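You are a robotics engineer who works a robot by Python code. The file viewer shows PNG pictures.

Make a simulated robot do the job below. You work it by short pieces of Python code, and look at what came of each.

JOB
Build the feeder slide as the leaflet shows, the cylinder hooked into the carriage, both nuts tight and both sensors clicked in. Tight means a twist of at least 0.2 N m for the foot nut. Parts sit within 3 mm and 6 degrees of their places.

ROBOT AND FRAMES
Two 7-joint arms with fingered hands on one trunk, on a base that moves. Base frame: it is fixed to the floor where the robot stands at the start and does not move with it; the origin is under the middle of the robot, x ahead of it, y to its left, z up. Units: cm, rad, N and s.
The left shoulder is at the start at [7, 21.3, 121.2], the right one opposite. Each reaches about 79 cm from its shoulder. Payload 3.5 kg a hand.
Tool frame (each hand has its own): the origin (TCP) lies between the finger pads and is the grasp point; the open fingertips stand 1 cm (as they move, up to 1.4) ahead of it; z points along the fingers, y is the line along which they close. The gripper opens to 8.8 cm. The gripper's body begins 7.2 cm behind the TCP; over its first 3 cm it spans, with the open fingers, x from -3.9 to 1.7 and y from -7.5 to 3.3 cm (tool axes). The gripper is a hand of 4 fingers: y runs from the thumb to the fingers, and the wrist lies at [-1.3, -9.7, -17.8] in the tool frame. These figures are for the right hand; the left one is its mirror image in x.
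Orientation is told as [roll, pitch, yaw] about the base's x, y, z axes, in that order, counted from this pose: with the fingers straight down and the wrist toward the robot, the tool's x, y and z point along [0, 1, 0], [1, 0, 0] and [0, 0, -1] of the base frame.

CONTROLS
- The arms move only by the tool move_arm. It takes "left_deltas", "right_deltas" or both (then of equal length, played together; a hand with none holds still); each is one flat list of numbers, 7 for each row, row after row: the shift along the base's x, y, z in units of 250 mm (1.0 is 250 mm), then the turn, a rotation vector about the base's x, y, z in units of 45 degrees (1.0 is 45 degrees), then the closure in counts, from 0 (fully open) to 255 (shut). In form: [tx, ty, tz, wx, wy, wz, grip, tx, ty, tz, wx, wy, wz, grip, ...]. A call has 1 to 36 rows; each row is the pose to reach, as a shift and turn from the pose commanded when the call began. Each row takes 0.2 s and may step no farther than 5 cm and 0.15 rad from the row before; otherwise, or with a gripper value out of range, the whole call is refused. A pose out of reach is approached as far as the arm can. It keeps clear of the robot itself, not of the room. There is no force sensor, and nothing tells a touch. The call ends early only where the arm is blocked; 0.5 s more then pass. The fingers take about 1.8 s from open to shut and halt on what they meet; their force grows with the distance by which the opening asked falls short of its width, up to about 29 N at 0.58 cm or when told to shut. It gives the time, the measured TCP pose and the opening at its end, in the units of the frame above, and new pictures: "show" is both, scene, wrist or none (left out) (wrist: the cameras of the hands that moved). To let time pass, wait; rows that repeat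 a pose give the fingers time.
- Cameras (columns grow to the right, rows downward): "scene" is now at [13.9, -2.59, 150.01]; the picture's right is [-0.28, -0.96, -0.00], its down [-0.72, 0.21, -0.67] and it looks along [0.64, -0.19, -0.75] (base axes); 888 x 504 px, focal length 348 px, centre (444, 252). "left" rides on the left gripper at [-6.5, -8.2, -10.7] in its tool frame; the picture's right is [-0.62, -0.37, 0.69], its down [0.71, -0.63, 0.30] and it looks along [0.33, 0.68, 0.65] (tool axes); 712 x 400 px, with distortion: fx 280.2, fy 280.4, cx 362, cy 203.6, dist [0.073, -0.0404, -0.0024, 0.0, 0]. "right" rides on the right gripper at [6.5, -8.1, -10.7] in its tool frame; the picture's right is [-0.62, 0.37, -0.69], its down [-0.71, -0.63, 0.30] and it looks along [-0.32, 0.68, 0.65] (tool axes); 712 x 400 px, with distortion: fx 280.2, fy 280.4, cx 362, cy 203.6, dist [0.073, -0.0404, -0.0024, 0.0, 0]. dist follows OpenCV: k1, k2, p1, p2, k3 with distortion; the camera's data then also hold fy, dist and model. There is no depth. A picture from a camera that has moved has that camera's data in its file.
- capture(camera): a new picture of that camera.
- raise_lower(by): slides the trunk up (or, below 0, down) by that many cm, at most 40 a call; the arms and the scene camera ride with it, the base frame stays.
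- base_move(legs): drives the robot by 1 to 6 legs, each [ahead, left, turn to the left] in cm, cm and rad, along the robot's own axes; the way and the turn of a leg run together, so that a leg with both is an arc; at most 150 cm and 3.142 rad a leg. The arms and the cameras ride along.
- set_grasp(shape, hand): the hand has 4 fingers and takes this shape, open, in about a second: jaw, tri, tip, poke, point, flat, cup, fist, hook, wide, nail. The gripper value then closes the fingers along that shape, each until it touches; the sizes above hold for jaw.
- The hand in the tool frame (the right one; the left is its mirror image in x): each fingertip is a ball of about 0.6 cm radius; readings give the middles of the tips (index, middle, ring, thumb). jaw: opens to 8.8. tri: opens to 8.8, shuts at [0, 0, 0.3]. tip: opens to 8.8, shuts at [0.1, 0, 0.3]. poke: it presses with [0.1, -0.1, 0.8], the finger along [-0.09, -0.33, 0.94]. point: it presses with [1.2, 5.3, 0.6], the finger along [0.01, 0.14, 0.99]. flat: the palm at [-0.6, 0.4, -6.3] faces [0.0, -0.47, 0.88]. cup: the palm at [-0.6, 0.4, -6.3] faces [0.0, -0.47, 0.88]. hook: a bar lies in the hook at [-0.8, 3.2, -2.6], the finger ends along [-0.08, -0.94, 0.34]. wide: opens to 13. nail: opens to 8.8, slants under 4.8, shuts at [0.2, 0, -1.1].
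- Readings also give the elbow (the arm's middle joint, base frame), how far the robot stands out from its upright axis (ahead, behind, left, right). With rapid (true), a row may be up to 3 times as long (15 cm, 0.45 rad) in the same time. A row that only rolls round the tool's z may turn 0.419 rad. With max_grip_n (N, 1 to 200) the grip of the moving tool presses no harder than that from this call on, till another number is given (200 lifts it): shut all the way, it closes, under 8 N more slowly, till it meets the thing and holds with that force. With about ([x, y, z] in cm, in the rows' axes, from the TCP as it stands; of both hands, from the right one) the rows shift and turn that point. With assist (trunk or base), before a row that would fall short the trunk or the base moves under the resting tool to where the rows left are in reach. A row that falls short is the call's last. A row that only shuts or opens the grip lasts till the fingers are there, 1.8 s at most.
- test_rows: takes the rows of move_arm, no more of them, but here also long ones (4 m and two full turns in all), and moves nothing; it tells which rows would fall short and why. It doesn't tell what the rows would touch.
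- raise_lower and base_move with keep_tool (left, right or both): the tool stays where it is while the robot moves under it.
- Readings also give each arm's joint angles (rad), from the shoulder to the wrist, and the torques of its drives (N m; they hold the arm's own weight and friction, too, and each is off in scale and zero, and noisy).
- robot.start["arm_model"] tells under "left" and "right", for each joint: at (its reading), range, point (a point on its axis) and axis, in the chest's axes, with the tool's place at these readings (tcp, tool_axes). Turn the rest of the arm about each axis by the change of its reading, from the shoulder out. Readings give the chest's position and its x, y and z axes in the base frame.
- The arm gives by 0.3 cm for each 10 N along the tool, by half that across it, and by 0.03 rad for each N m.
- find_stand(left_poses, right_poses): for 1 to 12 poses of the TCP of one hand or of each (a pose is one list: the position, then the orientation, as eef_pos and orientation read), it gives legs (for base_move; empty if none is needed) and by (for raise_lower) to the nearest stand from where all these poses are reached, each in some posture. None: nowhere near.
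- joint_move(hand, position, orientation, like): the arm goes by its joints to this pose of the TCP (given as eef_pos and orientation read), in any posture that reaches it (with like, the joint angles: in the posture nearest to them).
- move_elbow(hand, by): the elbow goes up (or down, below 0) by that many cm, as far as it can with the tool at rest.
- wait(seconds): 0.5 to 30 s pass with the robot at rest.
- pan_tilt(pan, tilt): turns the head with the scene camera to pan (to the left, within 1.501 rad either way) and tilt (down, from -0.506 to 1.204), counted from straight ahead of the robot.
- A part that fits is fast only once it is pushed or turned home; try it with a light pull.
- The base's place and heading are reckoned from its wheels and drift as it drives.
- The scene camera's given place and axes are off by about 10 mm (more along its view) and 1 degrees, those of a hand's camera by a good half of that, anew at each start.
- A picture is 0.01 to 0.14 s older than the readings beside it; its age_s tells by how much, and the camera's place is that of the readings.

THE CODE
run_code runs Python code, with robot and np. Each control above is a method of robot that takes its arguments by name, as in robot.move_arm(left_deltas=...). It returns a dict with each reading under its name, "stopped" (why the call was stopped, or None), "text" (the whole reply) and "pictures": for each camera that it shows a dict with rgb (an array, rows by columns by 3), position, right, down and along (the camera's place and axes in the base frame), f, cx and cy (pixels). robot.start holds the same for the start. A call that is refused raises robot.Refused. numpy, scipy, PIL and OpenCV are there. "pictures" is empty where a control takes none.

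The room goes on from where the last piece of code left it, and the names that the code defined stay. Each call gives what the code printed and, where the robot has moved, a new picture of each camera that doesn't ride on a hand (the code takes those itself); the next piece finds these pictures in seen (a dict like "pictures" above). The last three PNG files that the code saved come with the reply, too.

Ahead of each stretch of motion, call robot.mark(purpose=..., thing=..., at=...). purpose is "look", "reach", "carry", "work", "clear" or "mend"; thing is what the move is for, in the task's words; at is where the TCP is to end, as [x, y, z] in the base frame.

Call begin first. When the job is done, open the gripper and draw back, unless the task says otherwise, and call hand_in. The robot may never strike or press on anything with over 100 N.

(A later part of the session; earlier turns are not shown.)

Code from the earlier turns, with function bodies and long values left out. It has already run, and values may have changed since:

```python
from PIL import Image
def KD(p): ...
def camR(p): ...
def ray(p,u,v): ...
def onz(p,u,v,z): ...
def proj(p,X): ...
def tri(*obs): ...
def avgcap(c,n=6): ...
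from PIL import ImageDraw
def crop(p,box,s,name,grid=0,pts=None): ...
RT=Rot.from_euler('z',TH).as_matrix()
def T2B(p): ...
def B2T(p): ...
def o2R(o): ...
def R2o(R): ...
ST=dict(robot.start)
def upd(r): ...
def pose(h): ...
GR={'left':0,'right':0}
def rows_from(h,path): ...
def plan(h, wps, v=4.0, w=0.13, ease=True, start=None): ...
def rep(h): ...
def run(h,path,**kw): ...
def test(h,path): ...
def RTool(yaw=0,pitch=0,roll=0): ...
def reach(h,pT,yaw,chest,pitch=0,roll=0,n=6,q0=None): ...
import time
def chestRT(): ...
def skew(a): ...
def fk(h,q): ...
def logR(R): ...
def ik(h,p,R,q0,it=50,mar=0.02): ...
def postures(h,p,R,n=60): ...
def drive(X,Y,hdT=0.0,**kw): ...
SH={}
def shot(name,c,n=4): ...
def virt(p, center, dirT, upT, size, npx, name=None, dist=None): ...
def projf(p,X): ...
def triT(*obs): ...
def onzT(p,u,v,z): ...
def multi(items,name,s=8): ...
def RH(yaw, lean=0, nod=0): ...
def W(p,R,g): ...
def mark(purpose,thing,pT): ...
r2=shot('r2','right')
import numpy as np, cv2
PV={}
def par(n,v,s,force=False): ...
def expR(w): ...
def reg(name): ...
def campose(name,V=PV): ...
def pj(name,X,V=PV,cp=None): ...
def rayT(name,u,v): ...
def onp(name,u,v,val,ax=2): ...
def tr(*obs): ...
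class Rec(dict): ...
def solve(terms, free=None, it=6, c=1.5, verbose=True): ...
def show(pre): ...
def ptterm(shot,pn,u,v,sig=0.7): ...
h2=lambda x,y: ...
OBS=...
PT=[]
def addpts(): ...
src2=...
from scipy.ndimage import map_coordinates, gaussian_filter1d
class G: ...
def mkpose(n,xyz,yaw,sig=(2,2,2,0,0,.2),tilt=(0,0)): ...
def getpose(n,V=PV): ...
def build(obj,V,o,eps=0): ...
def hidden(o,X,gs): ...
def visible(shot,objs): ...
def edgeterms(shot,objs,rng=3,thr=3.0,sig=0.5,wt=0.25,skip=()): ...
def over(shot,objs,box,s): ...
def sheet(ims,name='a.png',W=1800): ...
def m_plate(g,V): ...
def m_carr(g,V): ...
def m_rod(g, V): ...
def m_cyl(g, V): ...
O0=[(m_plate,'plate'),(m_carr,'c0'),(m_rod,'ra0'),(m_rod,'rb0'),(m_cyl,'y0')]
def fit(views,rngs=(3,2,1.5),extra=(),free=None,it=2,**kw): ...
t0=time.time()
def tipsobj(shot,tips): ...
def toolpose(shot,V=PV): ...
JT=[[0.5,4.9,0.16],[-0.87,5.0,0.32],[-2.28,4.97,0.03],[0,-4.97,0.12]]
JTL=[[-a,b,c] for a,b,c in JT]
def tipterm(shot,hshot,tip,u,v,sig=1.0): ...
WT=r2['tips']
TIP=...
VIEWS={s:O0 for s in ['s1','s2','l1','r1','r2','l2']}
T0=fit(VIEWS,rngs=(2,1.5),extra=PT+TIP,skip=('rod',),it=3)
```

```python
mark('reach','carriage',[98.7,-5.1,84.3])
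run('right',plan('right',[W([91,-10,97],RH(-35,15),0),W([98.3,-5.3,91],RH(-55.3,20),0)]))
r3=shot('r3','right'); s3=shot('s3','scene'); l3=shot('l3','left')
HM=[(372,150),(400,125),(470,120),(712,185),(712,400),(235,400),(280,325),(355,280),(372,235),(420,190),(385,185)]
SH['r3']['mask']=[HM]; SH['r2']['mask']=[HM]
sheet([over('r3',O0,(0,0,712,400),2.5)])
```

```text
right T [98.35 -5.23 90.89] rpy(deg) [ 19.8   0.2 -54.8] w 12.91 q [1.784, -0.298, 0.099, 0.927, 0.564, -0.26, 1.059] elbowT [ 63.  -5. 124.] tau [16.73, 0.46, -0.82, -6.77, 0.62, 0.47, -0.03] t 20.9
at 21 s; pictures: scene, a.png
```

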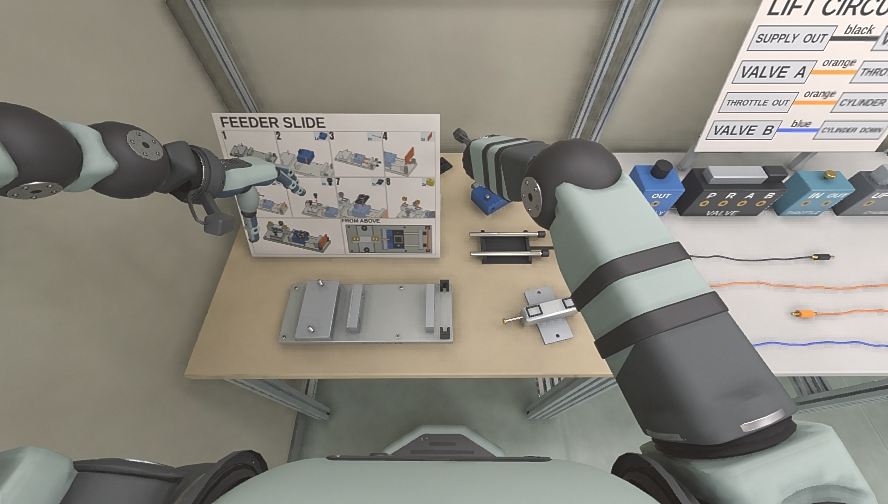

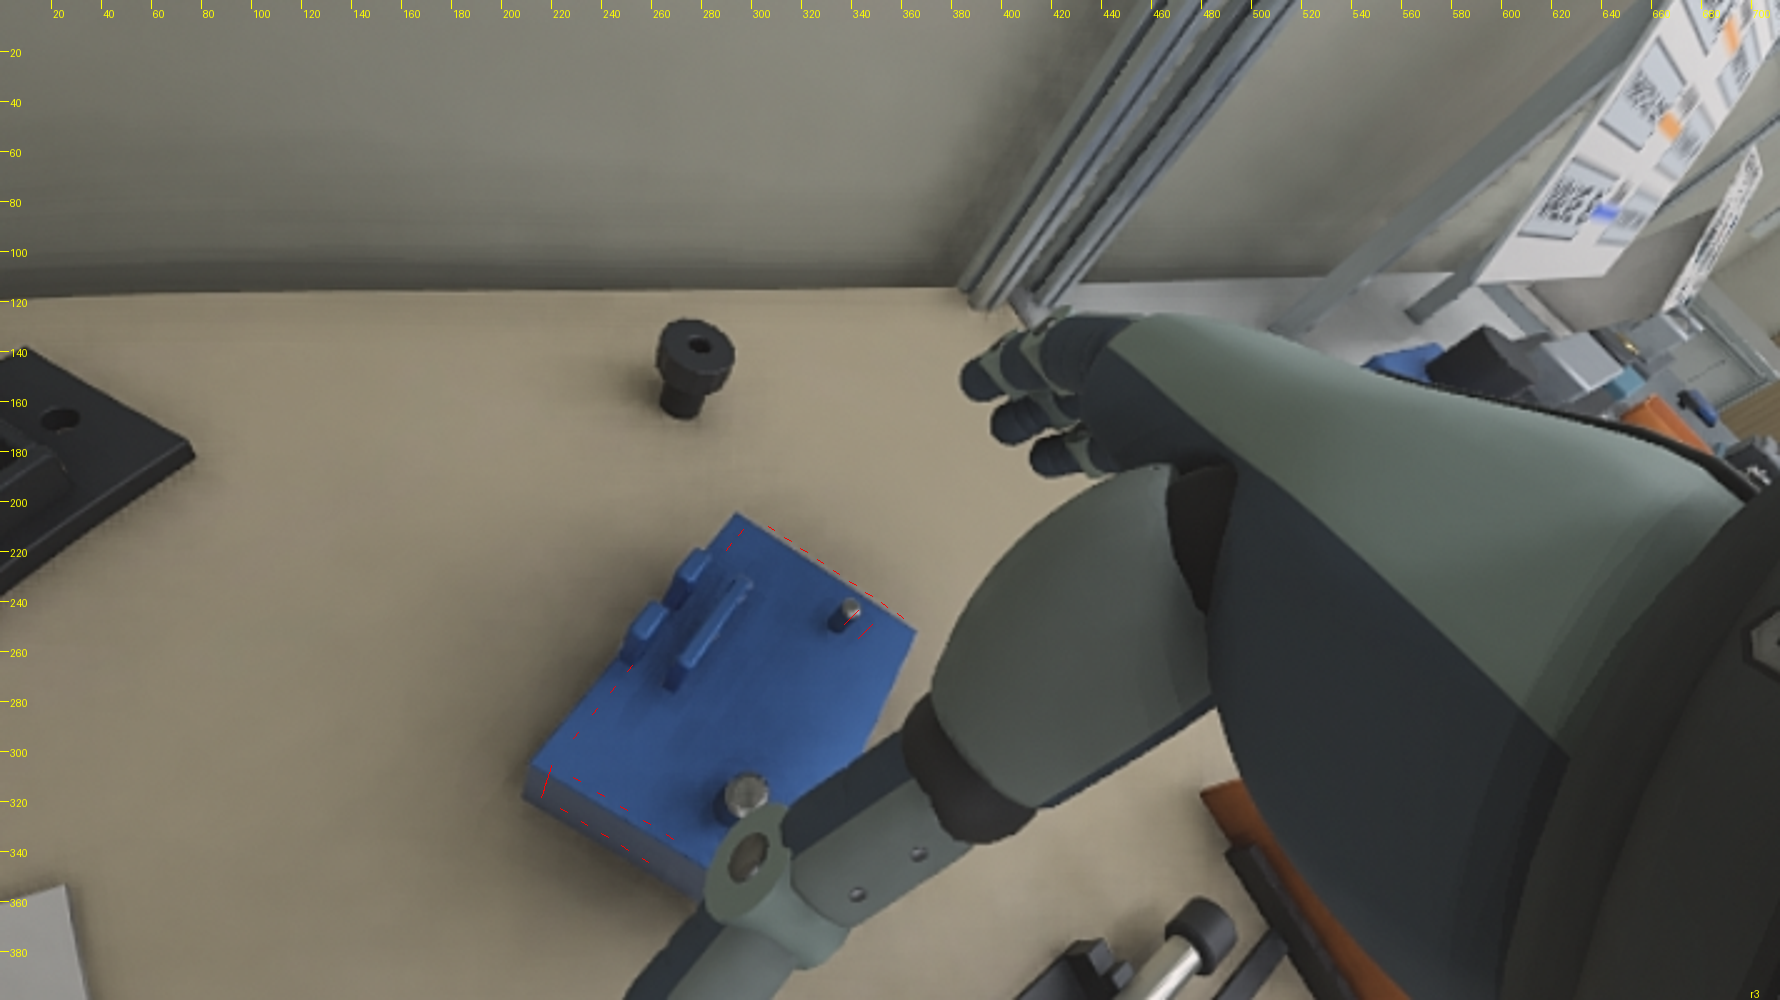

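```python
def objpt(shot,pn,loc,u,v,sig=1.0):
    def f(V):
        R,t=pn(V) if callable(pn) else getpose(pn,V); return (pj(shot,t+R@np.array(loc(V) if callable(loc) else loc,float),V)[0]-[u,v])/sig
    f.tag=(shot,'obj'); return f
def cc(sx,sy,top=1): return lambda V:[sx*V['C.hw'],sy*V['C.hl'],V['C.h']*top]
OBS['r3']=dict(nut=(279.3,137.9),sp=(339.9,242.3),bp=(298.3,317.5),rfh=(480.3,373.5),lbase=(25.5,353.1)); OBS['r2']['lbase']=(197,17.5)
for s in OBS:
    for k in ('otn','bfl','bnl','pfl'): OBS[s].pop(k,None)
addpts()
for f in PT: f.w=0.4
X3=[objpt('r3','c0',cc(1,1),293.9,204.7),objpt('r3','c0',cc(1,-1),366.3,251.9),objpt('r3','c0',cc(-1,1),211.5,305.1),objpt('r3','c0',cc(-1,1,0),207.9,318.3)]
solve(T0+PT+X3,c=100,it=3)
SH['s3']['mask']=[[(445,120),(620,130),(888,504),(640,504),(545,250),(500,222),(460,215)]]; SH['l3']['mask']=SH['l1']['mask']
VIEWS.update(r3=O0,s3=O0)
T0=fit(VIEWS,rngs=(2.5,1.5),extra=PT+TIP+X3,skip=('rod',),it=3)
for c in ('scene','left','right','P.','C.','plate','c0','r1','r2','r3'): show(c)
print([(f.tag[0],f(PV).round(1)) for f in TIP+X3])
sheet([over('r3',O0,(190,190,390,370),5),over('r2',O0,(225,55,325,155),6)])
```

```text
n 2362 median|r| 0.38 rms 0.78
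n 2662 median|r| 0.39 rms 1.13
n 2640 median|r| 0.35 rms 0.79
scene.t0=0.32(0.22) scene.r0=-0.0045(0.0024) scene.t1=0.36(0.16) scene.r1=-0.0012(0.0029) scene.t2=-1.05(0.09) scene.r2=-0.0089(0.0017)
left.t0=-0.15(0.07) left.r0=0.0001(0.0024) left.t1=-0.41(0.07) left.r1=-0.0130(0.0028) left.t2=-0.14(0.11) left.r2=-0.0001(0.0023)
right.t0=0.69(0.06) right.r0=-0.0071(0.0024) right.t1=0.79(0.06) right.r1=0.0047(0.0026) right.t2=0.57(0.08) right.r2=0.0044(0.0023)
P.hw=6.16(0.02) P.y0=-16.37(0.21) P.y1=17.18(0.22) P.th=1.40(0.70) P.pw=6.02(0.02) P.py0=6.79(0.21) P.py1=13.21(0.21) P.ph=2.15(0.07) P.lw=4.46(0.02) P.ly0=1.59(0.21) P.ly1=3.53(0.21) P.lh=3.43(0.05) P.ry0=-12.74(0.21) P.ry1=-11.21(0.21) P.hx=2.60(0.02) P.hz=1.92(0.07) P.hr=0.50(0.02) P.sx=4.81(0.02) P.sy=9.93(0.21) P.sh=1.20(0.70) P.sr=0.19(0.02) P.uy0=-15.80(0.21) P.uy1=-13.95(0.21) P.ux0=4.32(0.03) P.ux1=5.75(0.03) P.uh=2.85(0.07)
C.hw=4.19(0.02) C.hl=3.29(0.02) C.h=3.09(0.04) C.hz=1.64(0.05) C.px=2.79(0.03) C.py=-1.00(0.03) C.pr1=0.43(0.03) C.pr2=0.29(0.02) C.ph=1.00(0.40)
plate.x=68.05(0.09) plate.y=21.51(0.22) plate.z=83.20(0.13) plate.rx=0.0000(0.0000) plate.ry=0.0000(0.0000) plate.a=0.0115(0.0020)
c0.x=98.86(0.06) c0.y=-5.16(0.05) c0.z=81.92(0.10) c0.rx=0.0000(0.0000) c0.ry=0.0000(0.0000) c0.a=-0.9531(0.0034)
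r1.t0=-0.00(0.04) r1.r0=-0.0009(0.0013) r1.t1=-0.01(0.04) r1.r1=0.0010(0.0013) r1.t2=0.00(0.04) r1.r2=-0.0004(0.0012)
r2.t0=0.02(0.03) r2.r0=0.0011(0.0013) r2.t1=0.06(0.03) r2.r1=-0.0003(0.0013) r2.t2=-0.01(0.04) r2.r2=0.0009(0.0012)
r3.t0=-0.00(0.04) r3.r0=-0.0004(0.0015) r3.t1=-0.04(0.04) r3.r1=-0.0001(0.0015) r3.t2=0.01(0.04) r3.r2=-0.0006(0.0014)
[('r1', array([-0.3,  2.4])), ('r1', array([-1.7,  1.2])), ('r1', array([-2.4,  2.7])), ('r1', array([-0.4, -0.2])), ('r2', array([ 1.4, -1.2])), ('r2', array([ 0.6, -0.5])), ('r2', array([0.5, 0.5])), ('l1', array([-1.4, -0.2])), ('l1', array([-0. , -0.7])), ('l1', array([1.6, 1.1])), ('l1', array([-0.9, -1.3])), ('s1', array([-0.8, -0.1])), ('s1', array([0.1, 0.2])), ('s1', array([0.7, 1.4])), ('s1', array([0. , 0.8])), ('s2', array([-0.1, -0.3])), ('s2', array([0.6, 0.3])), ('r3', array([ 0.4, -0.4])), ('r3', array([0.3, 0.3])), ('r3', array([-0.2, -0.6])), ('r3', array([ 0.2, -0.1]))]
at 21 s; pictures: a.png
```

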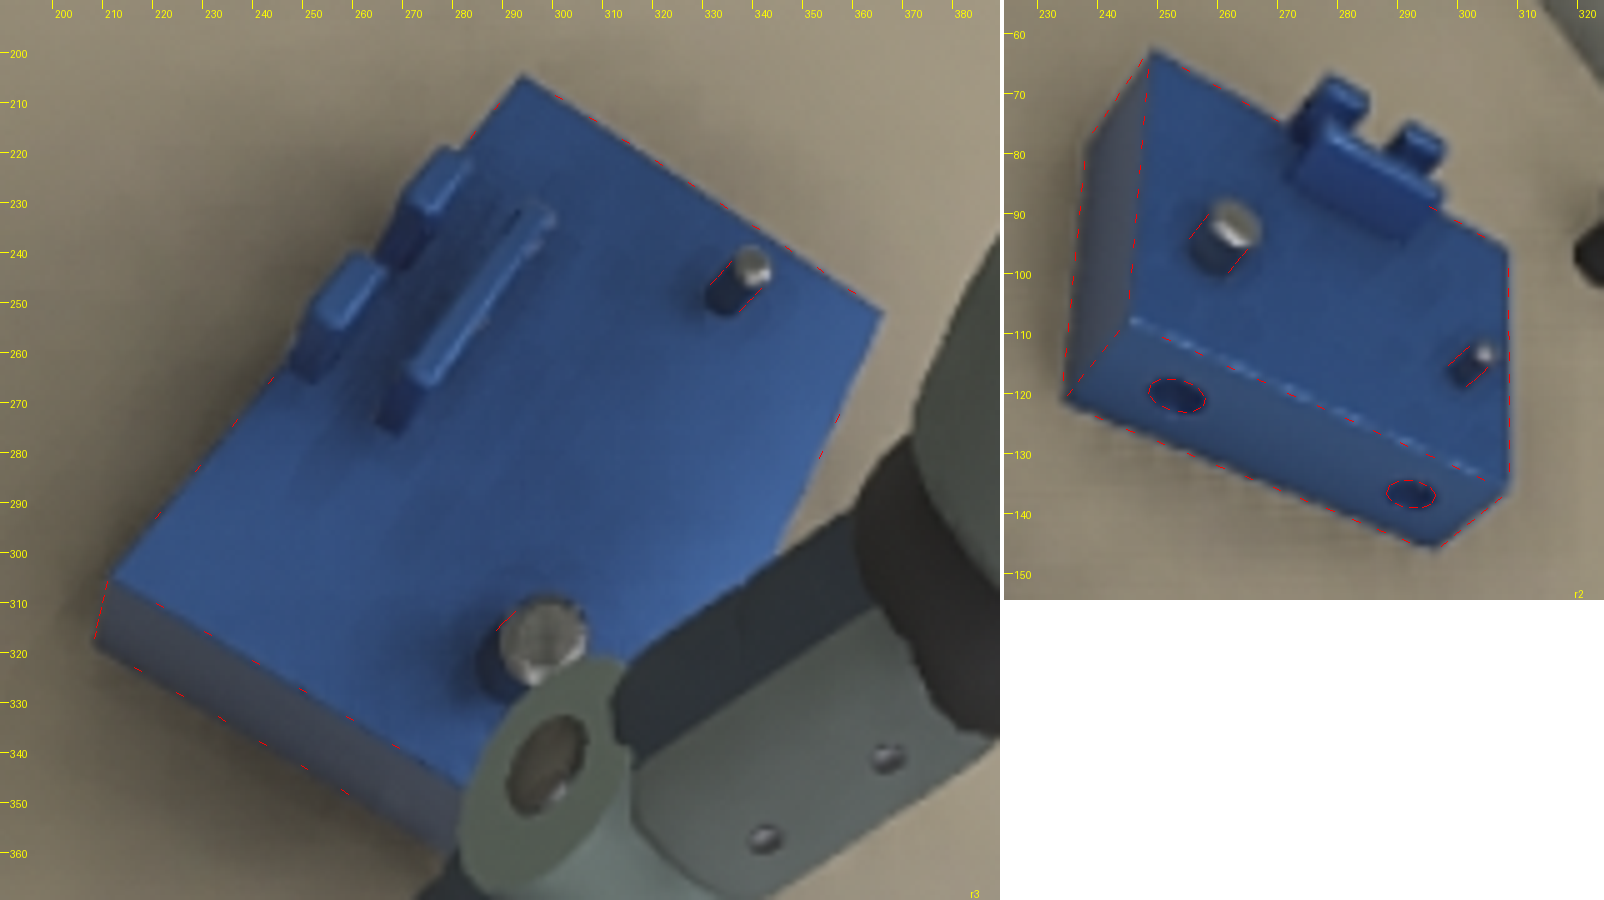

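```python
Rc0,tc0=getpose('c0'); g=tc0+Rc0@np.array([0,0.3,2.15]); yw=np.degrees(PV['c0.a']); print(g,yw)
run('right',plan('right',[W(g,RH(yw,20),35)],v=2.5))
def grip(h,val,**kw):
    r=upd(robot.move_arm(**{h+'_deltas':[0,0,0,0,0,0,val]},**kw)); GR[h]=val; rep(h); print(ST[h+'_fingertips'],r['stopped']); return r
print(ST['right_fingertips'])
r4=shot('r4','right'); r4['tips']=ST['right_fingertips']
grip('right',255,max_grip_n=20)
r5=shot('r5','right'); r5['tips']=ST['right_fingertips']
sheet([over('r4',O0+[tipsobj('r4',r4['tips'])],(170,100,470,400),2.9),over('r5',O0+[tipsobj('r5',r5['tips'])],(170,100,470,400),2.9)])
```

```text
[99.10400766 -4.98479628 84.06715342] -54.61034632747721
right T [99.09 -4.94 84.01] rpy(deg) [ 20.2  -0.3 -54.9] w 11.08 q [1.496, -0.312, -0.003, 0.602, 0.56, -0.3, 1.044] elbowT [ 63.  -5. 116.] tau [17.36, -0.12, -0.46, -6.26, 0.5, 0.6, 0.08] t 22.9
[[0.49, 6.07, -0.48], [-0.88, 6.19, -0.38], [-2.29, 6.27, -0.67], [0.05, -6.15, -0.61]]
right T [99.07 -4.92 84.22] rpy(deg) [ 20.4  -0.2 -54.8] w 8.18 q [1.501, -0.311, 0.0, 0.607, 0.557, -0.3, 1.042] elbowT [ 63.  -5. 116.] tau [15.72, -0.44, -0.33, -5.51, 0.35, 0.58, 0.02] t 24.6
[[0.53, 4.77, 0.33], [-0.87, 4.53, 0.22], [-2.3, 4.49, 0.04], [0.01, -5.22, -0.04]] None
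at 25 s; pictures: scene, a.png
```

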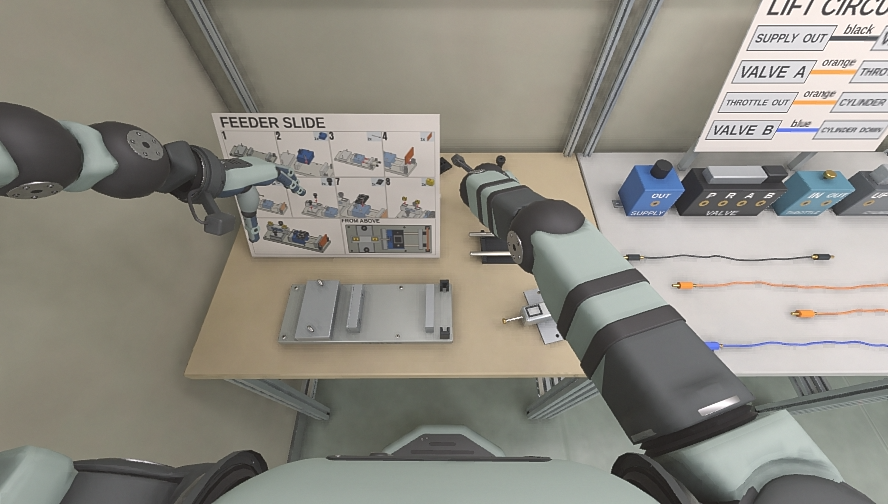

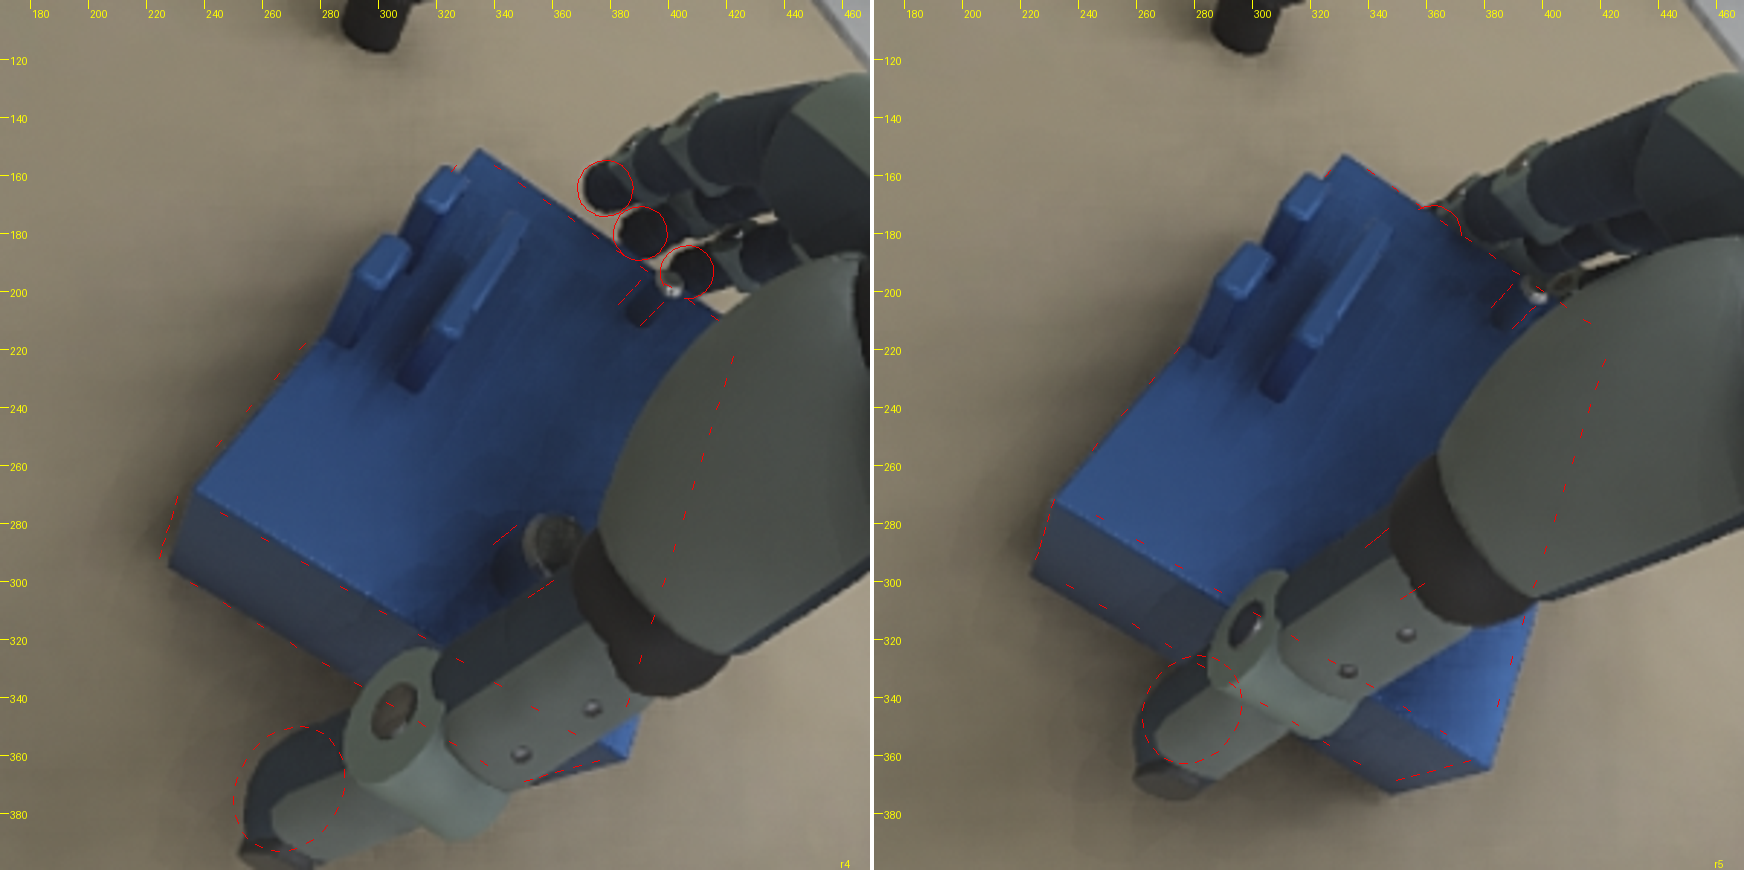

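```python
mark('carry','carriage',[68,20.2,85.4])
path=plan('right',[W([98,-5.5,89.5],RH(-53,20),255),W([84,-8,94],RH(-28,20),255),W([69,2,93],RH(0,20),255)],v=3.5)
test('right',path)
run('right',path)
print(ST['right_fingertips'])
r6=shot('r6','right'); s6=shot('s6','scene'); l6=shot('l6','left')
sheet([over('r6',O0[:1],(0,0,712,400),2.5)])
```

```text
every row is in reach
right fingertips at the last pose, as now bent (base frame): [[70.4, -22.4, 92.8], [69.6, -23.5, 92.3], [69.2, -24.9, 92.1], [60.7, -19.6, 92.9]]
right T [68.87  1.96 92.92] rpy(deg) [19.9  0.1  0.2] w 8.16 q [2.304, -0.173, 0.281, 2.36, -0.005, 0.782, 0.387] elbowT [ 59.  -8. 139.] tau [12.51, 2.26, 0.67, -1.24, -0.29, 1.06, 0.03] t 27.9
[[0.4, 3.82, 0.43], [-0.82, 4.6, 0.53], [-2.33, 4.66, 0.04], [-0.11, -4.48, 0.33]]
at 28 s; pictures: scene, a.png
```

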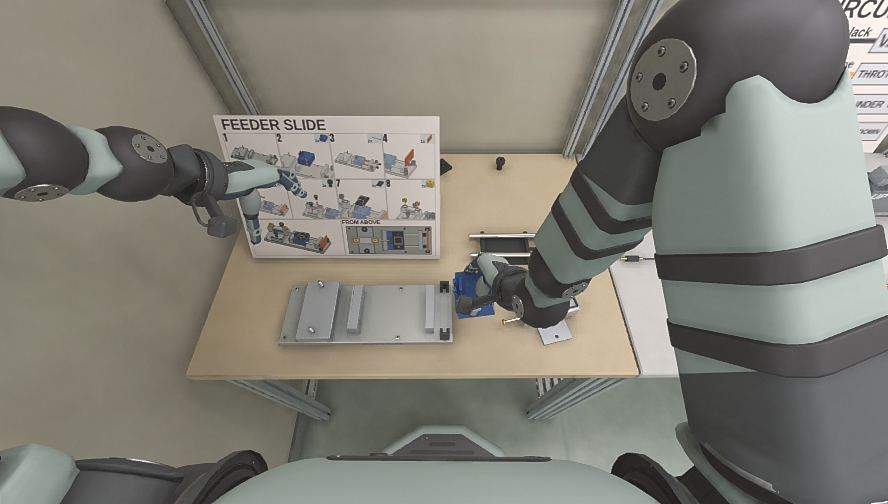

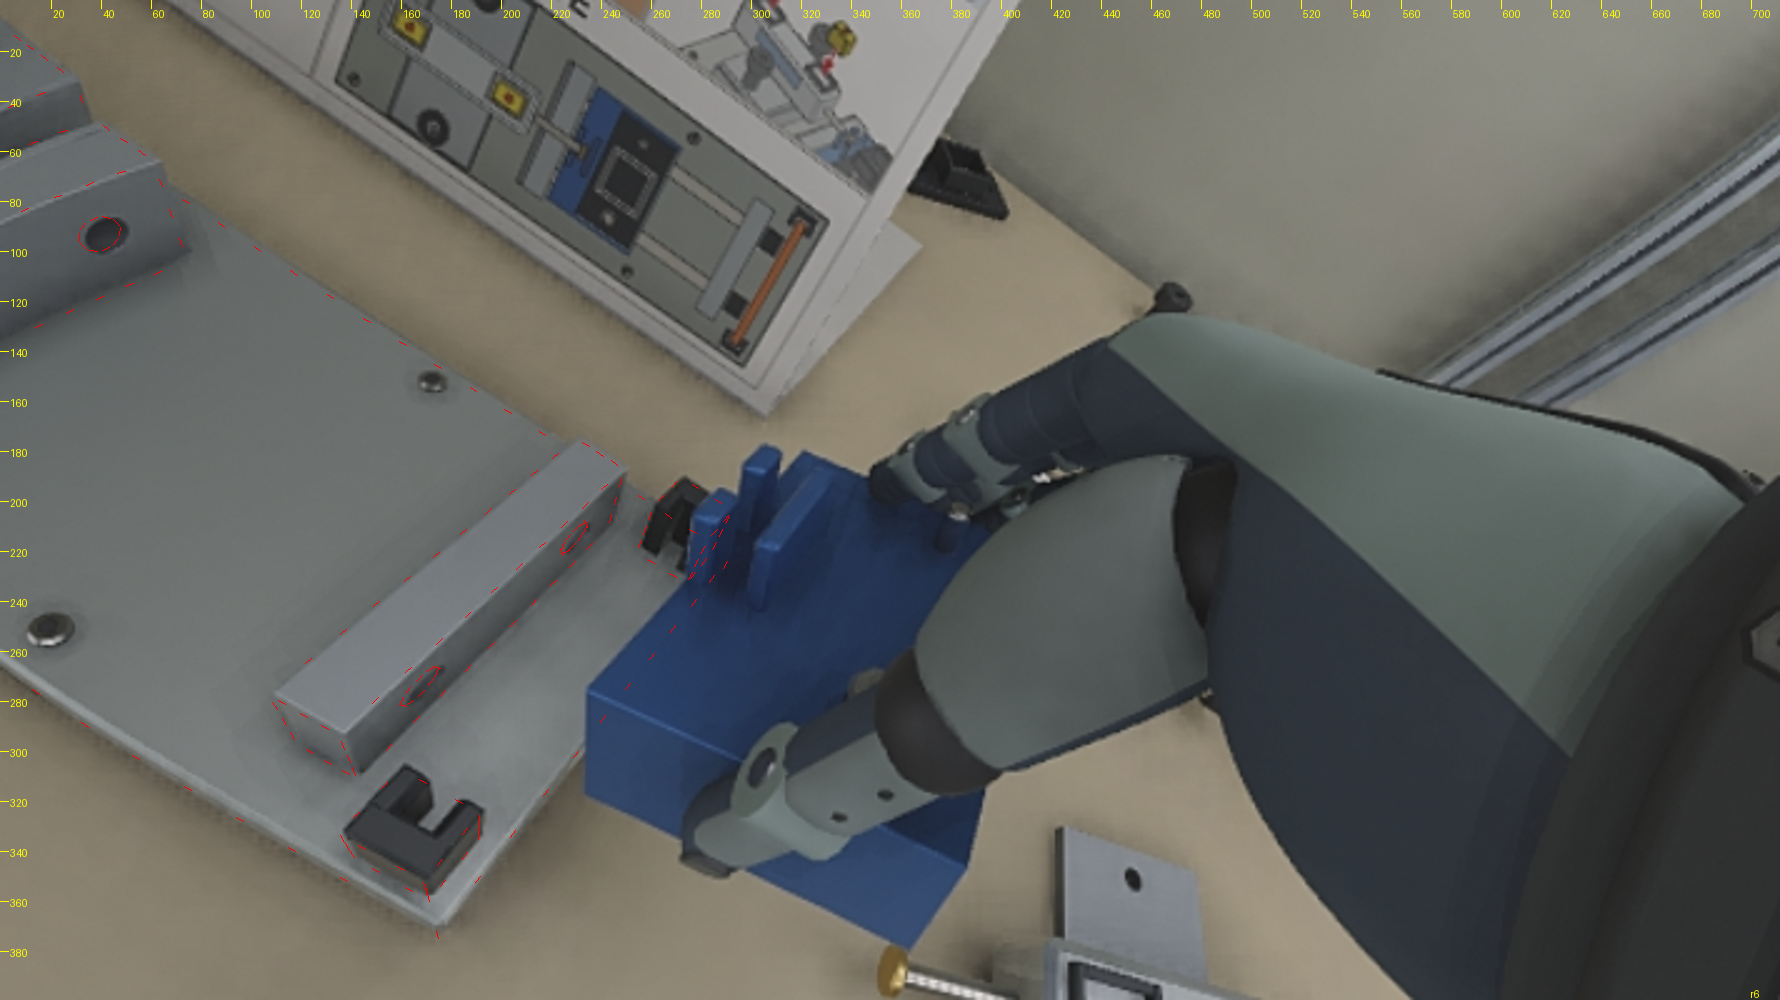

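```python
TM=[(345,190),(400,155),(445,125),(470,120),(712,185),(712,400),(560,400),(480,285),(400,315),(345,335),(335,347),(300,352),(268,350),(270,320),(292,298),(312,285),(345,280),(362,255),(375,225),(400,205),(380,200),(355,205)]
SH['r6']['mask']=[TM]
SH['r4']['mask']=[[(365,150),(400,125),(470,120),(712,185),(712,400),(392,400),(392,345),(345,372),(330,400),(245,400),(255,350),(285,335),(300,318),(325,318),(362,285),(378,240),(400,212),(365,175)]]
X4=[objpt('r4','c0',cc(1,1),334.7,150.5),objpt('r4','c0',cc(-1,1),236.7,267.8),objpt('r4','c0',cc(-1,1,0),227.1,295),objpt('r4','c0',cc(-1,-1),385.7,361.2)]
Rr6,or6=toolpose('r6'); mkpose('c6',or6-[0,.3,2.3],0,(2,2,2,.5,.5,.5))
X6=[objpt('r6','c6',cc(1,1),321.1,179.9),objpt('r6','c6',cc(-1,1),233.9,274.7),objpt('r6','c6',cc(-1,1,0),233.1,316.7),objpt('r6','c6',cc(-1,-1),386.3,346.7),objpt('r6','c6',cc(-1,-1,0),363.9,379.1)]
solve(X6,free=lambda k:k.startswith('c6'),c=100); show('c6')
OBS['r6']=dict(sfm=(172.7,152.1),snm=(19.8,251),cfh=(452.7,351.3),lbase=(368,98),lbr=(306.5,165.5)); OBS['s1']['snm']=(396.9,336.3); OBS['r4']=dict(sp=(401,198),bp=(360.5,287))
addpts()
for f in PT: f.w=0.4
T0=fit(VIEWS,rngs=(1.5,),extra=PT+TIP+X3+X4+X6,skip=('rod',),it=3)
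O6=[(m_plate,'plate'),(m_carr,'c6')]
VIEWS.update(r4=[(m_carr,'c0')],r6=O6,l6=O6)
SH['l6']['mask']=SH['l1']['mask']
T0=fit(VIEWS,rngs=(2.5,1.5,1.5),extra=PT+TIP+X3+X4+X6,skip=('rod',),it=2)
for c in ('scene','left','right','P.','C.','plate','c0','c6','r4','r6'): show(c)
sheet([over('r6',O6,(0,20,420,400),3),over('l6',O6,(560,0,712,250),3)])
```

```text
n 10 median|r| 0.11 rms 0.24
c6.x=68.65(0.04) c6.y=0.77(0.04) c6.z=89.73(0.08) c6.rx=-0.2636(0.0135) c6.ry=0.1806(0.0092) c6.a=0.0069(0.0064)
n 2675 median|r| 0.35 rms 0.77
n 3106 median|r| 0.41 rms 1.12
n 3083 median|r| 0.36 rms 0.78
n 3078 median|r| 0.36 rms 0.77
scene.t0=0.42(0.17) scene.r0=-0.0029(0.0022) scene.t1=0.41(0.14) scene.r1=-0.0022(0.0024) scene.t2=-0.99(0.08) scene.r2=-0.0079(0.0015)
left.t0=-0.14(0.07) left.r0=0.0016(0.0019) left.t1=-0.39(0.06) left.r1=-0.0135(0.0023) left.t2=-0.12(0.10) left.r2=-0.0006(0.0018)
right.t0=0.65(0.04) right.r0=-0.0056(0.0018) right.t1=0.80(0.04) right.r1=0.0066(0.0018) right.t2=0.52(0.07) right.r2=0.0043(0.0016)
P.hw=6.13(0.01) P.y0=-16.33(0.21) P.y1=17.13(0.21) P.th=1.40(0.70) P.pw=6.01(0.02) P.py0=6.78(0.21) P.py1=13.19(0.21) P.ph=2.07(0.05) P.lw=4.47(0.01) P.ly0=1.57(0.21) P.ly1=3.53(0.21) P.lh=3.32(0.03) P.ry0=-12.74(0.21) P.ry1=-11.21(0.21) P.hx=2.60(0.02) P.hz=1.78(0.04) P.hr=0.51(0.01) P.sx=4.81(0.02) P.sy=9.93(0.21) P.sh=1.20(0.70) P.sr=0.18(0.02) P.uy0=-15.78(0.21) P.uy1=-13.92(0.21) P.ux0=4.32(0.02) P.ux1=5.76(0.02) P.uh=2.78(0.05)
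C.hw=4.17(0.01) C.hl=3.27(0.01) C.h=3.14(0.03) C.hz=1.64(0.05) C.px=2.79(0.03) C.py=-0.99(0.02) C.pr1=0.46(0.02) C.pr2=0.29(0.02) C.ph=1.00(0.40)
plate.x=68.10(0.07) plate.y=21.47(0.21) plate.z=83.35(0.08) plate.rx=0.0000(0.0000) plate.ry=0.0000(0.0000) plate.a=0.0100(0.0015)
c0.x=98.79(0.05) c0.y=-5.14(0.04) c0.z=82.06(0.07) c0.rx=0.0000(0.0000) c0.ry=0.0000(0.0000) c0.a=-0.9517(0.0027)
c6.x=68.55(0.05) c6.y=0.82(0.05) c6.z=89.76(0.07) c6.rx=-0.2587(0.0084) c6.ry=0.1812(0.0057) c6.a=0.0081(0.0044)
r4.t0=0.04(0.03) r4.r0=-0.0002(0.0015) r4.t1=0.03(0.03) r4.r1=-0.0001(0.0015) r4.t2=-0.03(0.03) r4.r2=-0.0001(0.0014)
r6.t0=-0.02(0.03) r6.r0=-0.0000(0.0013) r6.t1=0.01(0.03) r6.r1=0.0007(0.0014) r6.t2=-0.01(0.04) r6.r2=0.0005(0.0012)
at 28 s; pictures: a.png
```

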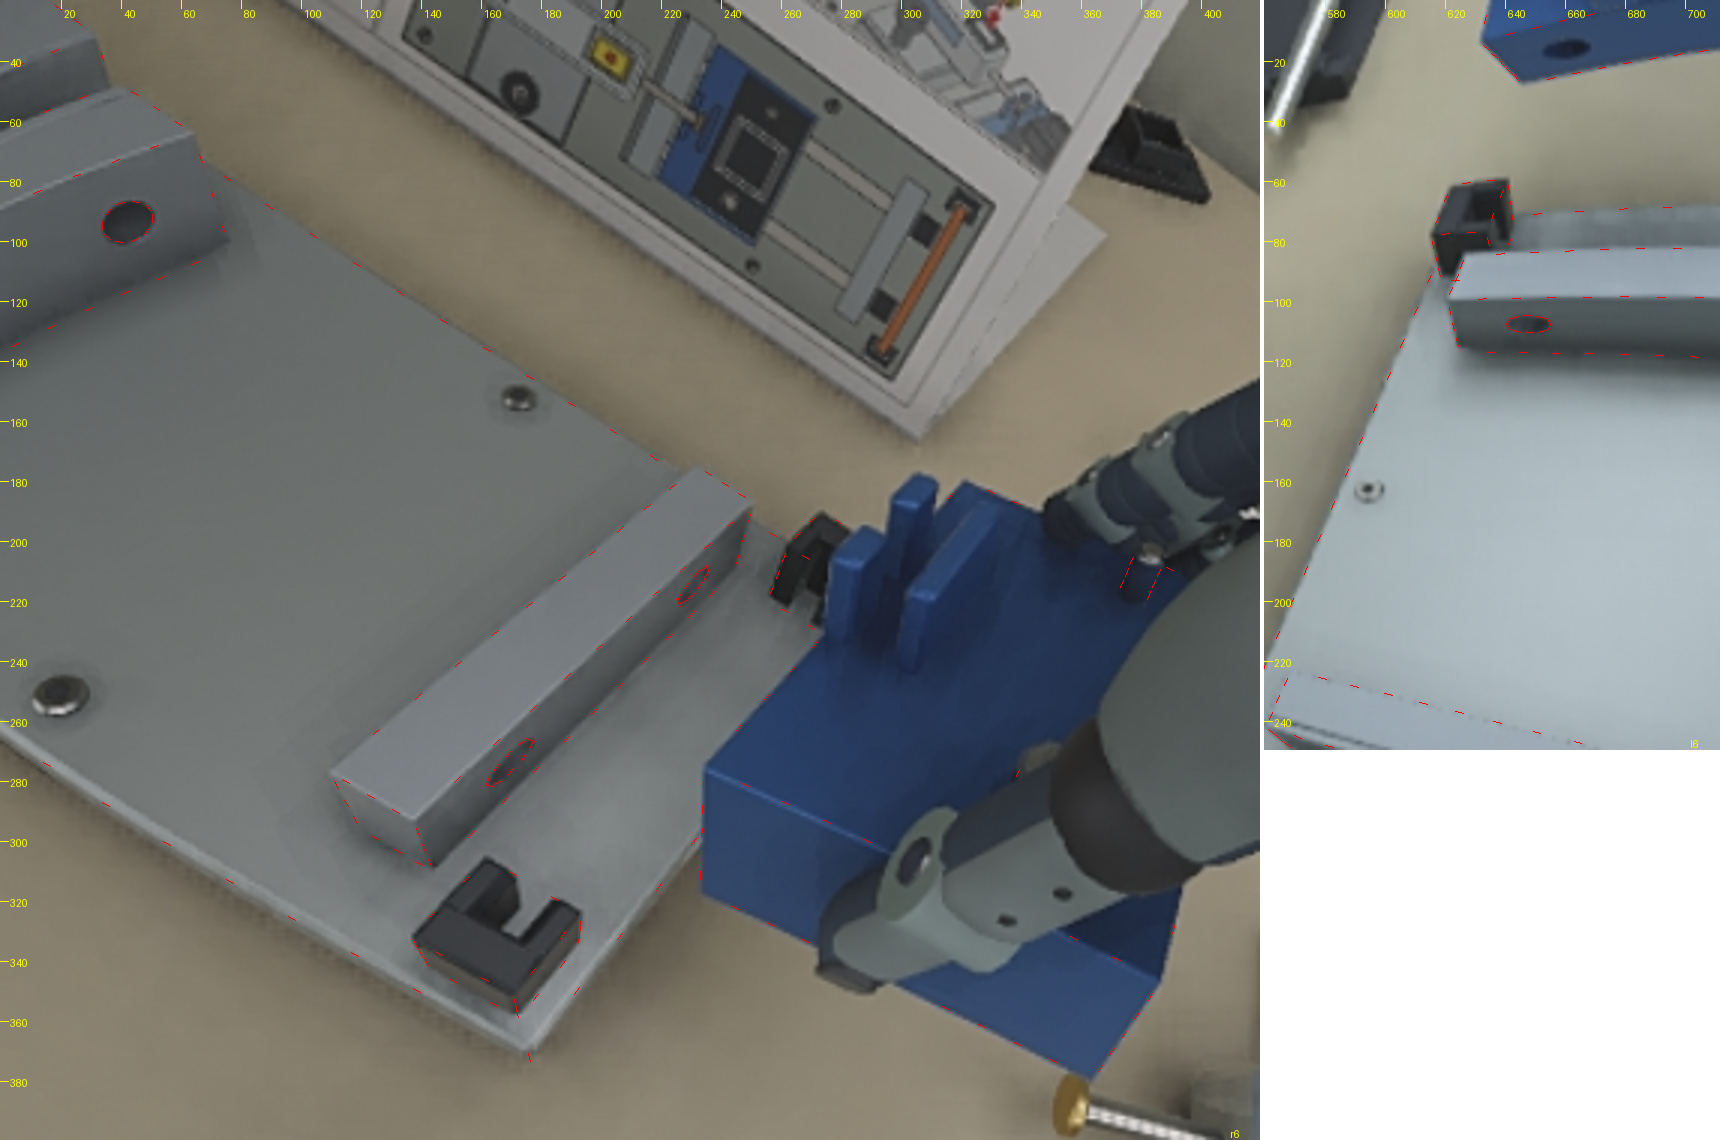

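```python
def inhand(pn,shot):
    R,t=getpose(pn); Rt,ot=toolpose(shot); return Rt.T@R, Rt.T@(t-ot)
def toolfor(H,R,t):   # tool pose (table frame) that puts the held thing at R,t
    Rt=R@H[0].T; return t-Rt@H[1],Rt
def WT_(pR,g): return (T2B(pR[0]),RT@pR[1],g)
def onplate(x,y,z):
    R,t=getpose('plate'); return R,t+R@np.array([x,y,z])
Hc=inhand('c6','r6')
for t in ST['right_fingertips']: print((Hc[0].T@(np.array(t)-Hc[1])).round(2))
yc=PV['P.ly0']-PV['C.hl']
w1=toolfor(Hc,*onplate(0,yc-9,5.5)); w2=toolfor(Hc,*onplate(0,yc-0.9,1.6)); w15=toolfor(Hc,*onplate(0,yc-3,4.6))
print(w2[0],np.degrees(R2o(w2[1])))
path=plan('right',[WT_(w1,255),WT_(w15,255),WT_(w2,255)],v=2.6,w=0.08)
r=robot.test_rows(right_deltas=rows_from('right',path)); print(r['text'])
if 'fall short' not in r['text']:
    run('right',path); print(ST['right_fingertips'])
    r7=shot('r7','right'); s7=shot('s7','scene'); l7=shot('l7','left')
    def setpose(n,R,t,sig=(1,1,1,.3,.3,.3)):
        a=np.arctan2(R[1,0]-R[0,1],R[0,0]+R[1,1]); w=logR(expR([0,0,-a])@R); mkpose(n,t,a,sig,tilt=w[:2])
    def carried(n,H,shot,sig=(1,1,1,.3,.3,.3)):
        Rt,ot=toolpose(shot); setpose(n,Rt@H[0],ot+Rt@H[1],sig)
    carried('c7',Hc,'r7'); O7=[(m_plate,'plate'),(m_carr,'c7')]
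    sheet([over('r7',O7,(0,50,440,400),2.5),over('l7',O7,(480,0,712,400),2.5)])
```

```text
[3.51 0.77 3.88]
[ 4.39 -0.19  3.25]
[ 4.49 -1.72  2.81]
[-4.63  0.52  2.23]
[67.83432831 19.16320329 88.291287  ] [ 34.90116923 -10.05236124  -0.99740079]
every row is in reach
right fingertips at the last pose, as now bent (base frame): [[74.2, -5.5, 88.8], [74.6, -6.9, 88.2], [74.2, -8.2, 87.8], [66.4, -3.1, 87.2]]
right T [67.82 19.13 88.23] rpy(deg) [ 35.1 -10.2  -1.1] w 0.33 q [1.731, -0.215, 0.803, 1.991, 0.654, 1.15, 0.606] elbowT [ 64.  -6. 124.] tau [10.58, 1.08, 3.65, 0.64, 0.03, 0.86, 0.1] t 30.5
[[0.52, 1.88, 0.25], [-0.9, 0.73, 0.29], [-2.28, 2.07, -0.03], [-0.04, -0.31, 0.26]]
at 30 s; pictures: scene, a.png
```

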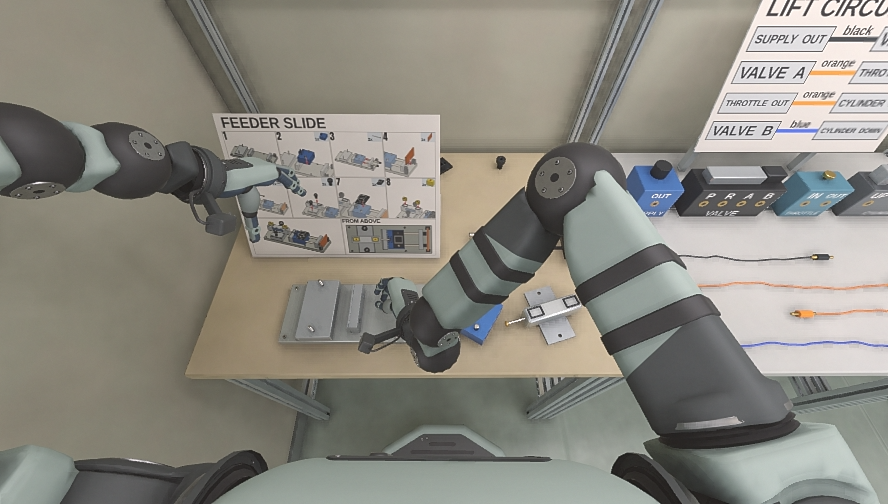

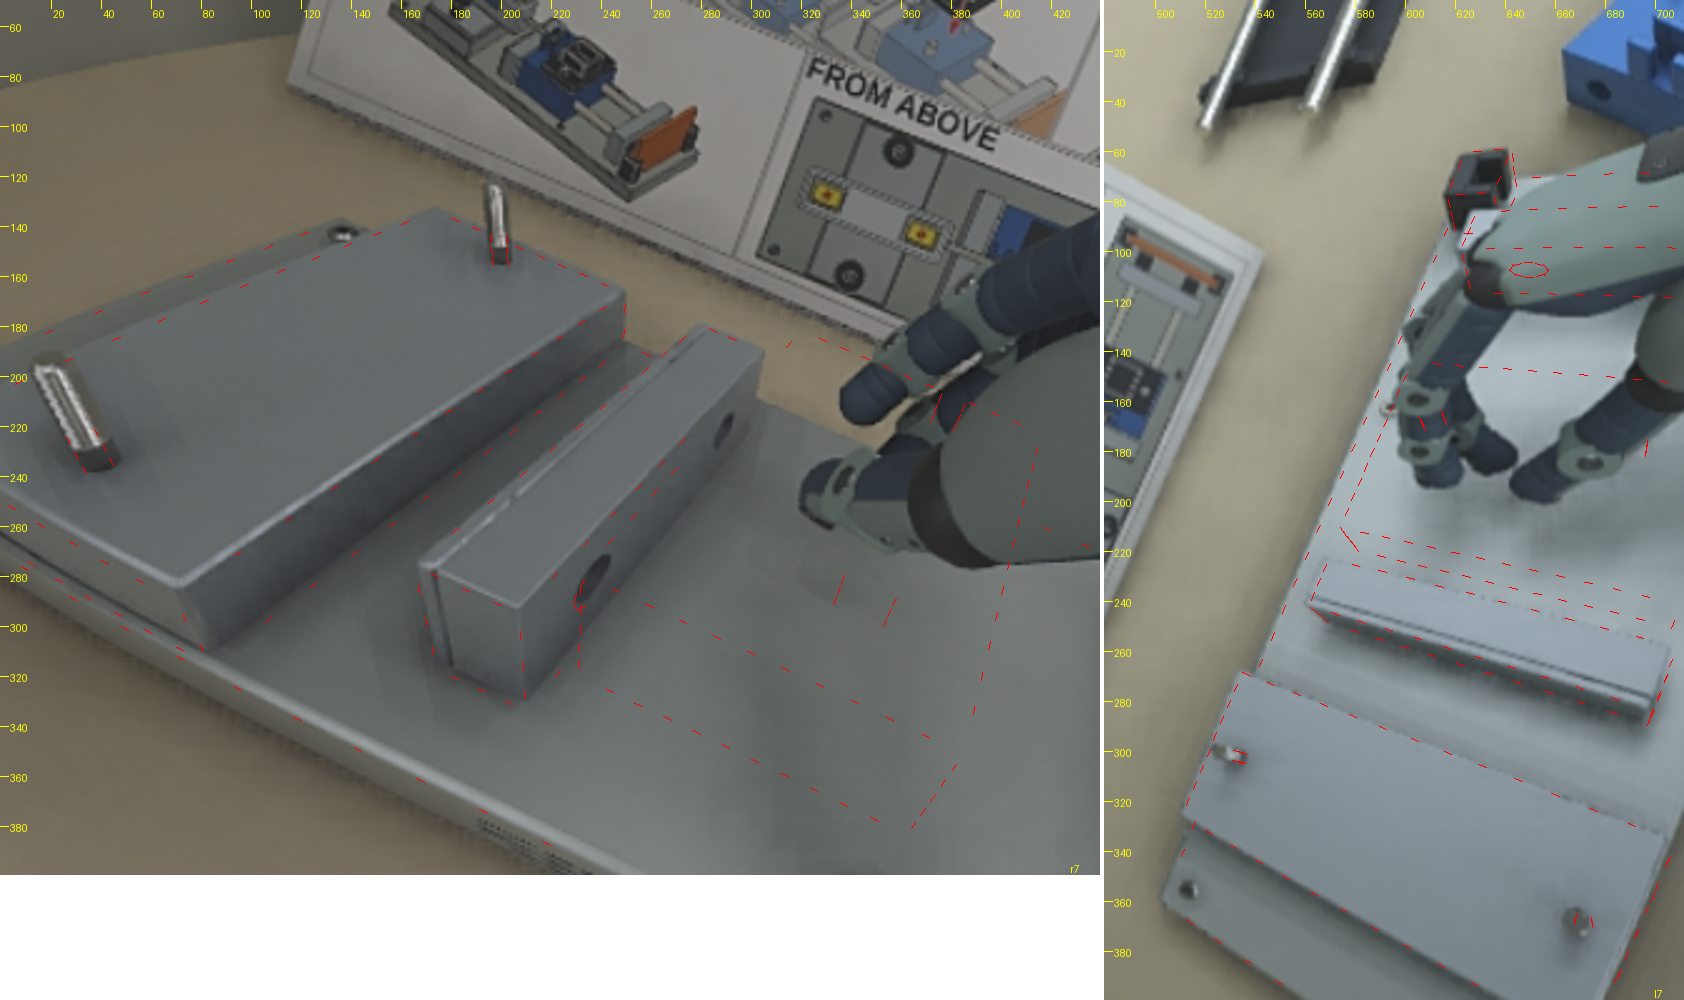

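```python
sheet([over('s7',O0[:1]+O0[2:],(420,220,600,370),6),over('l7',[],(620,0,712,80),6)])
```

```text
at 30 s; pictures: a.png
```

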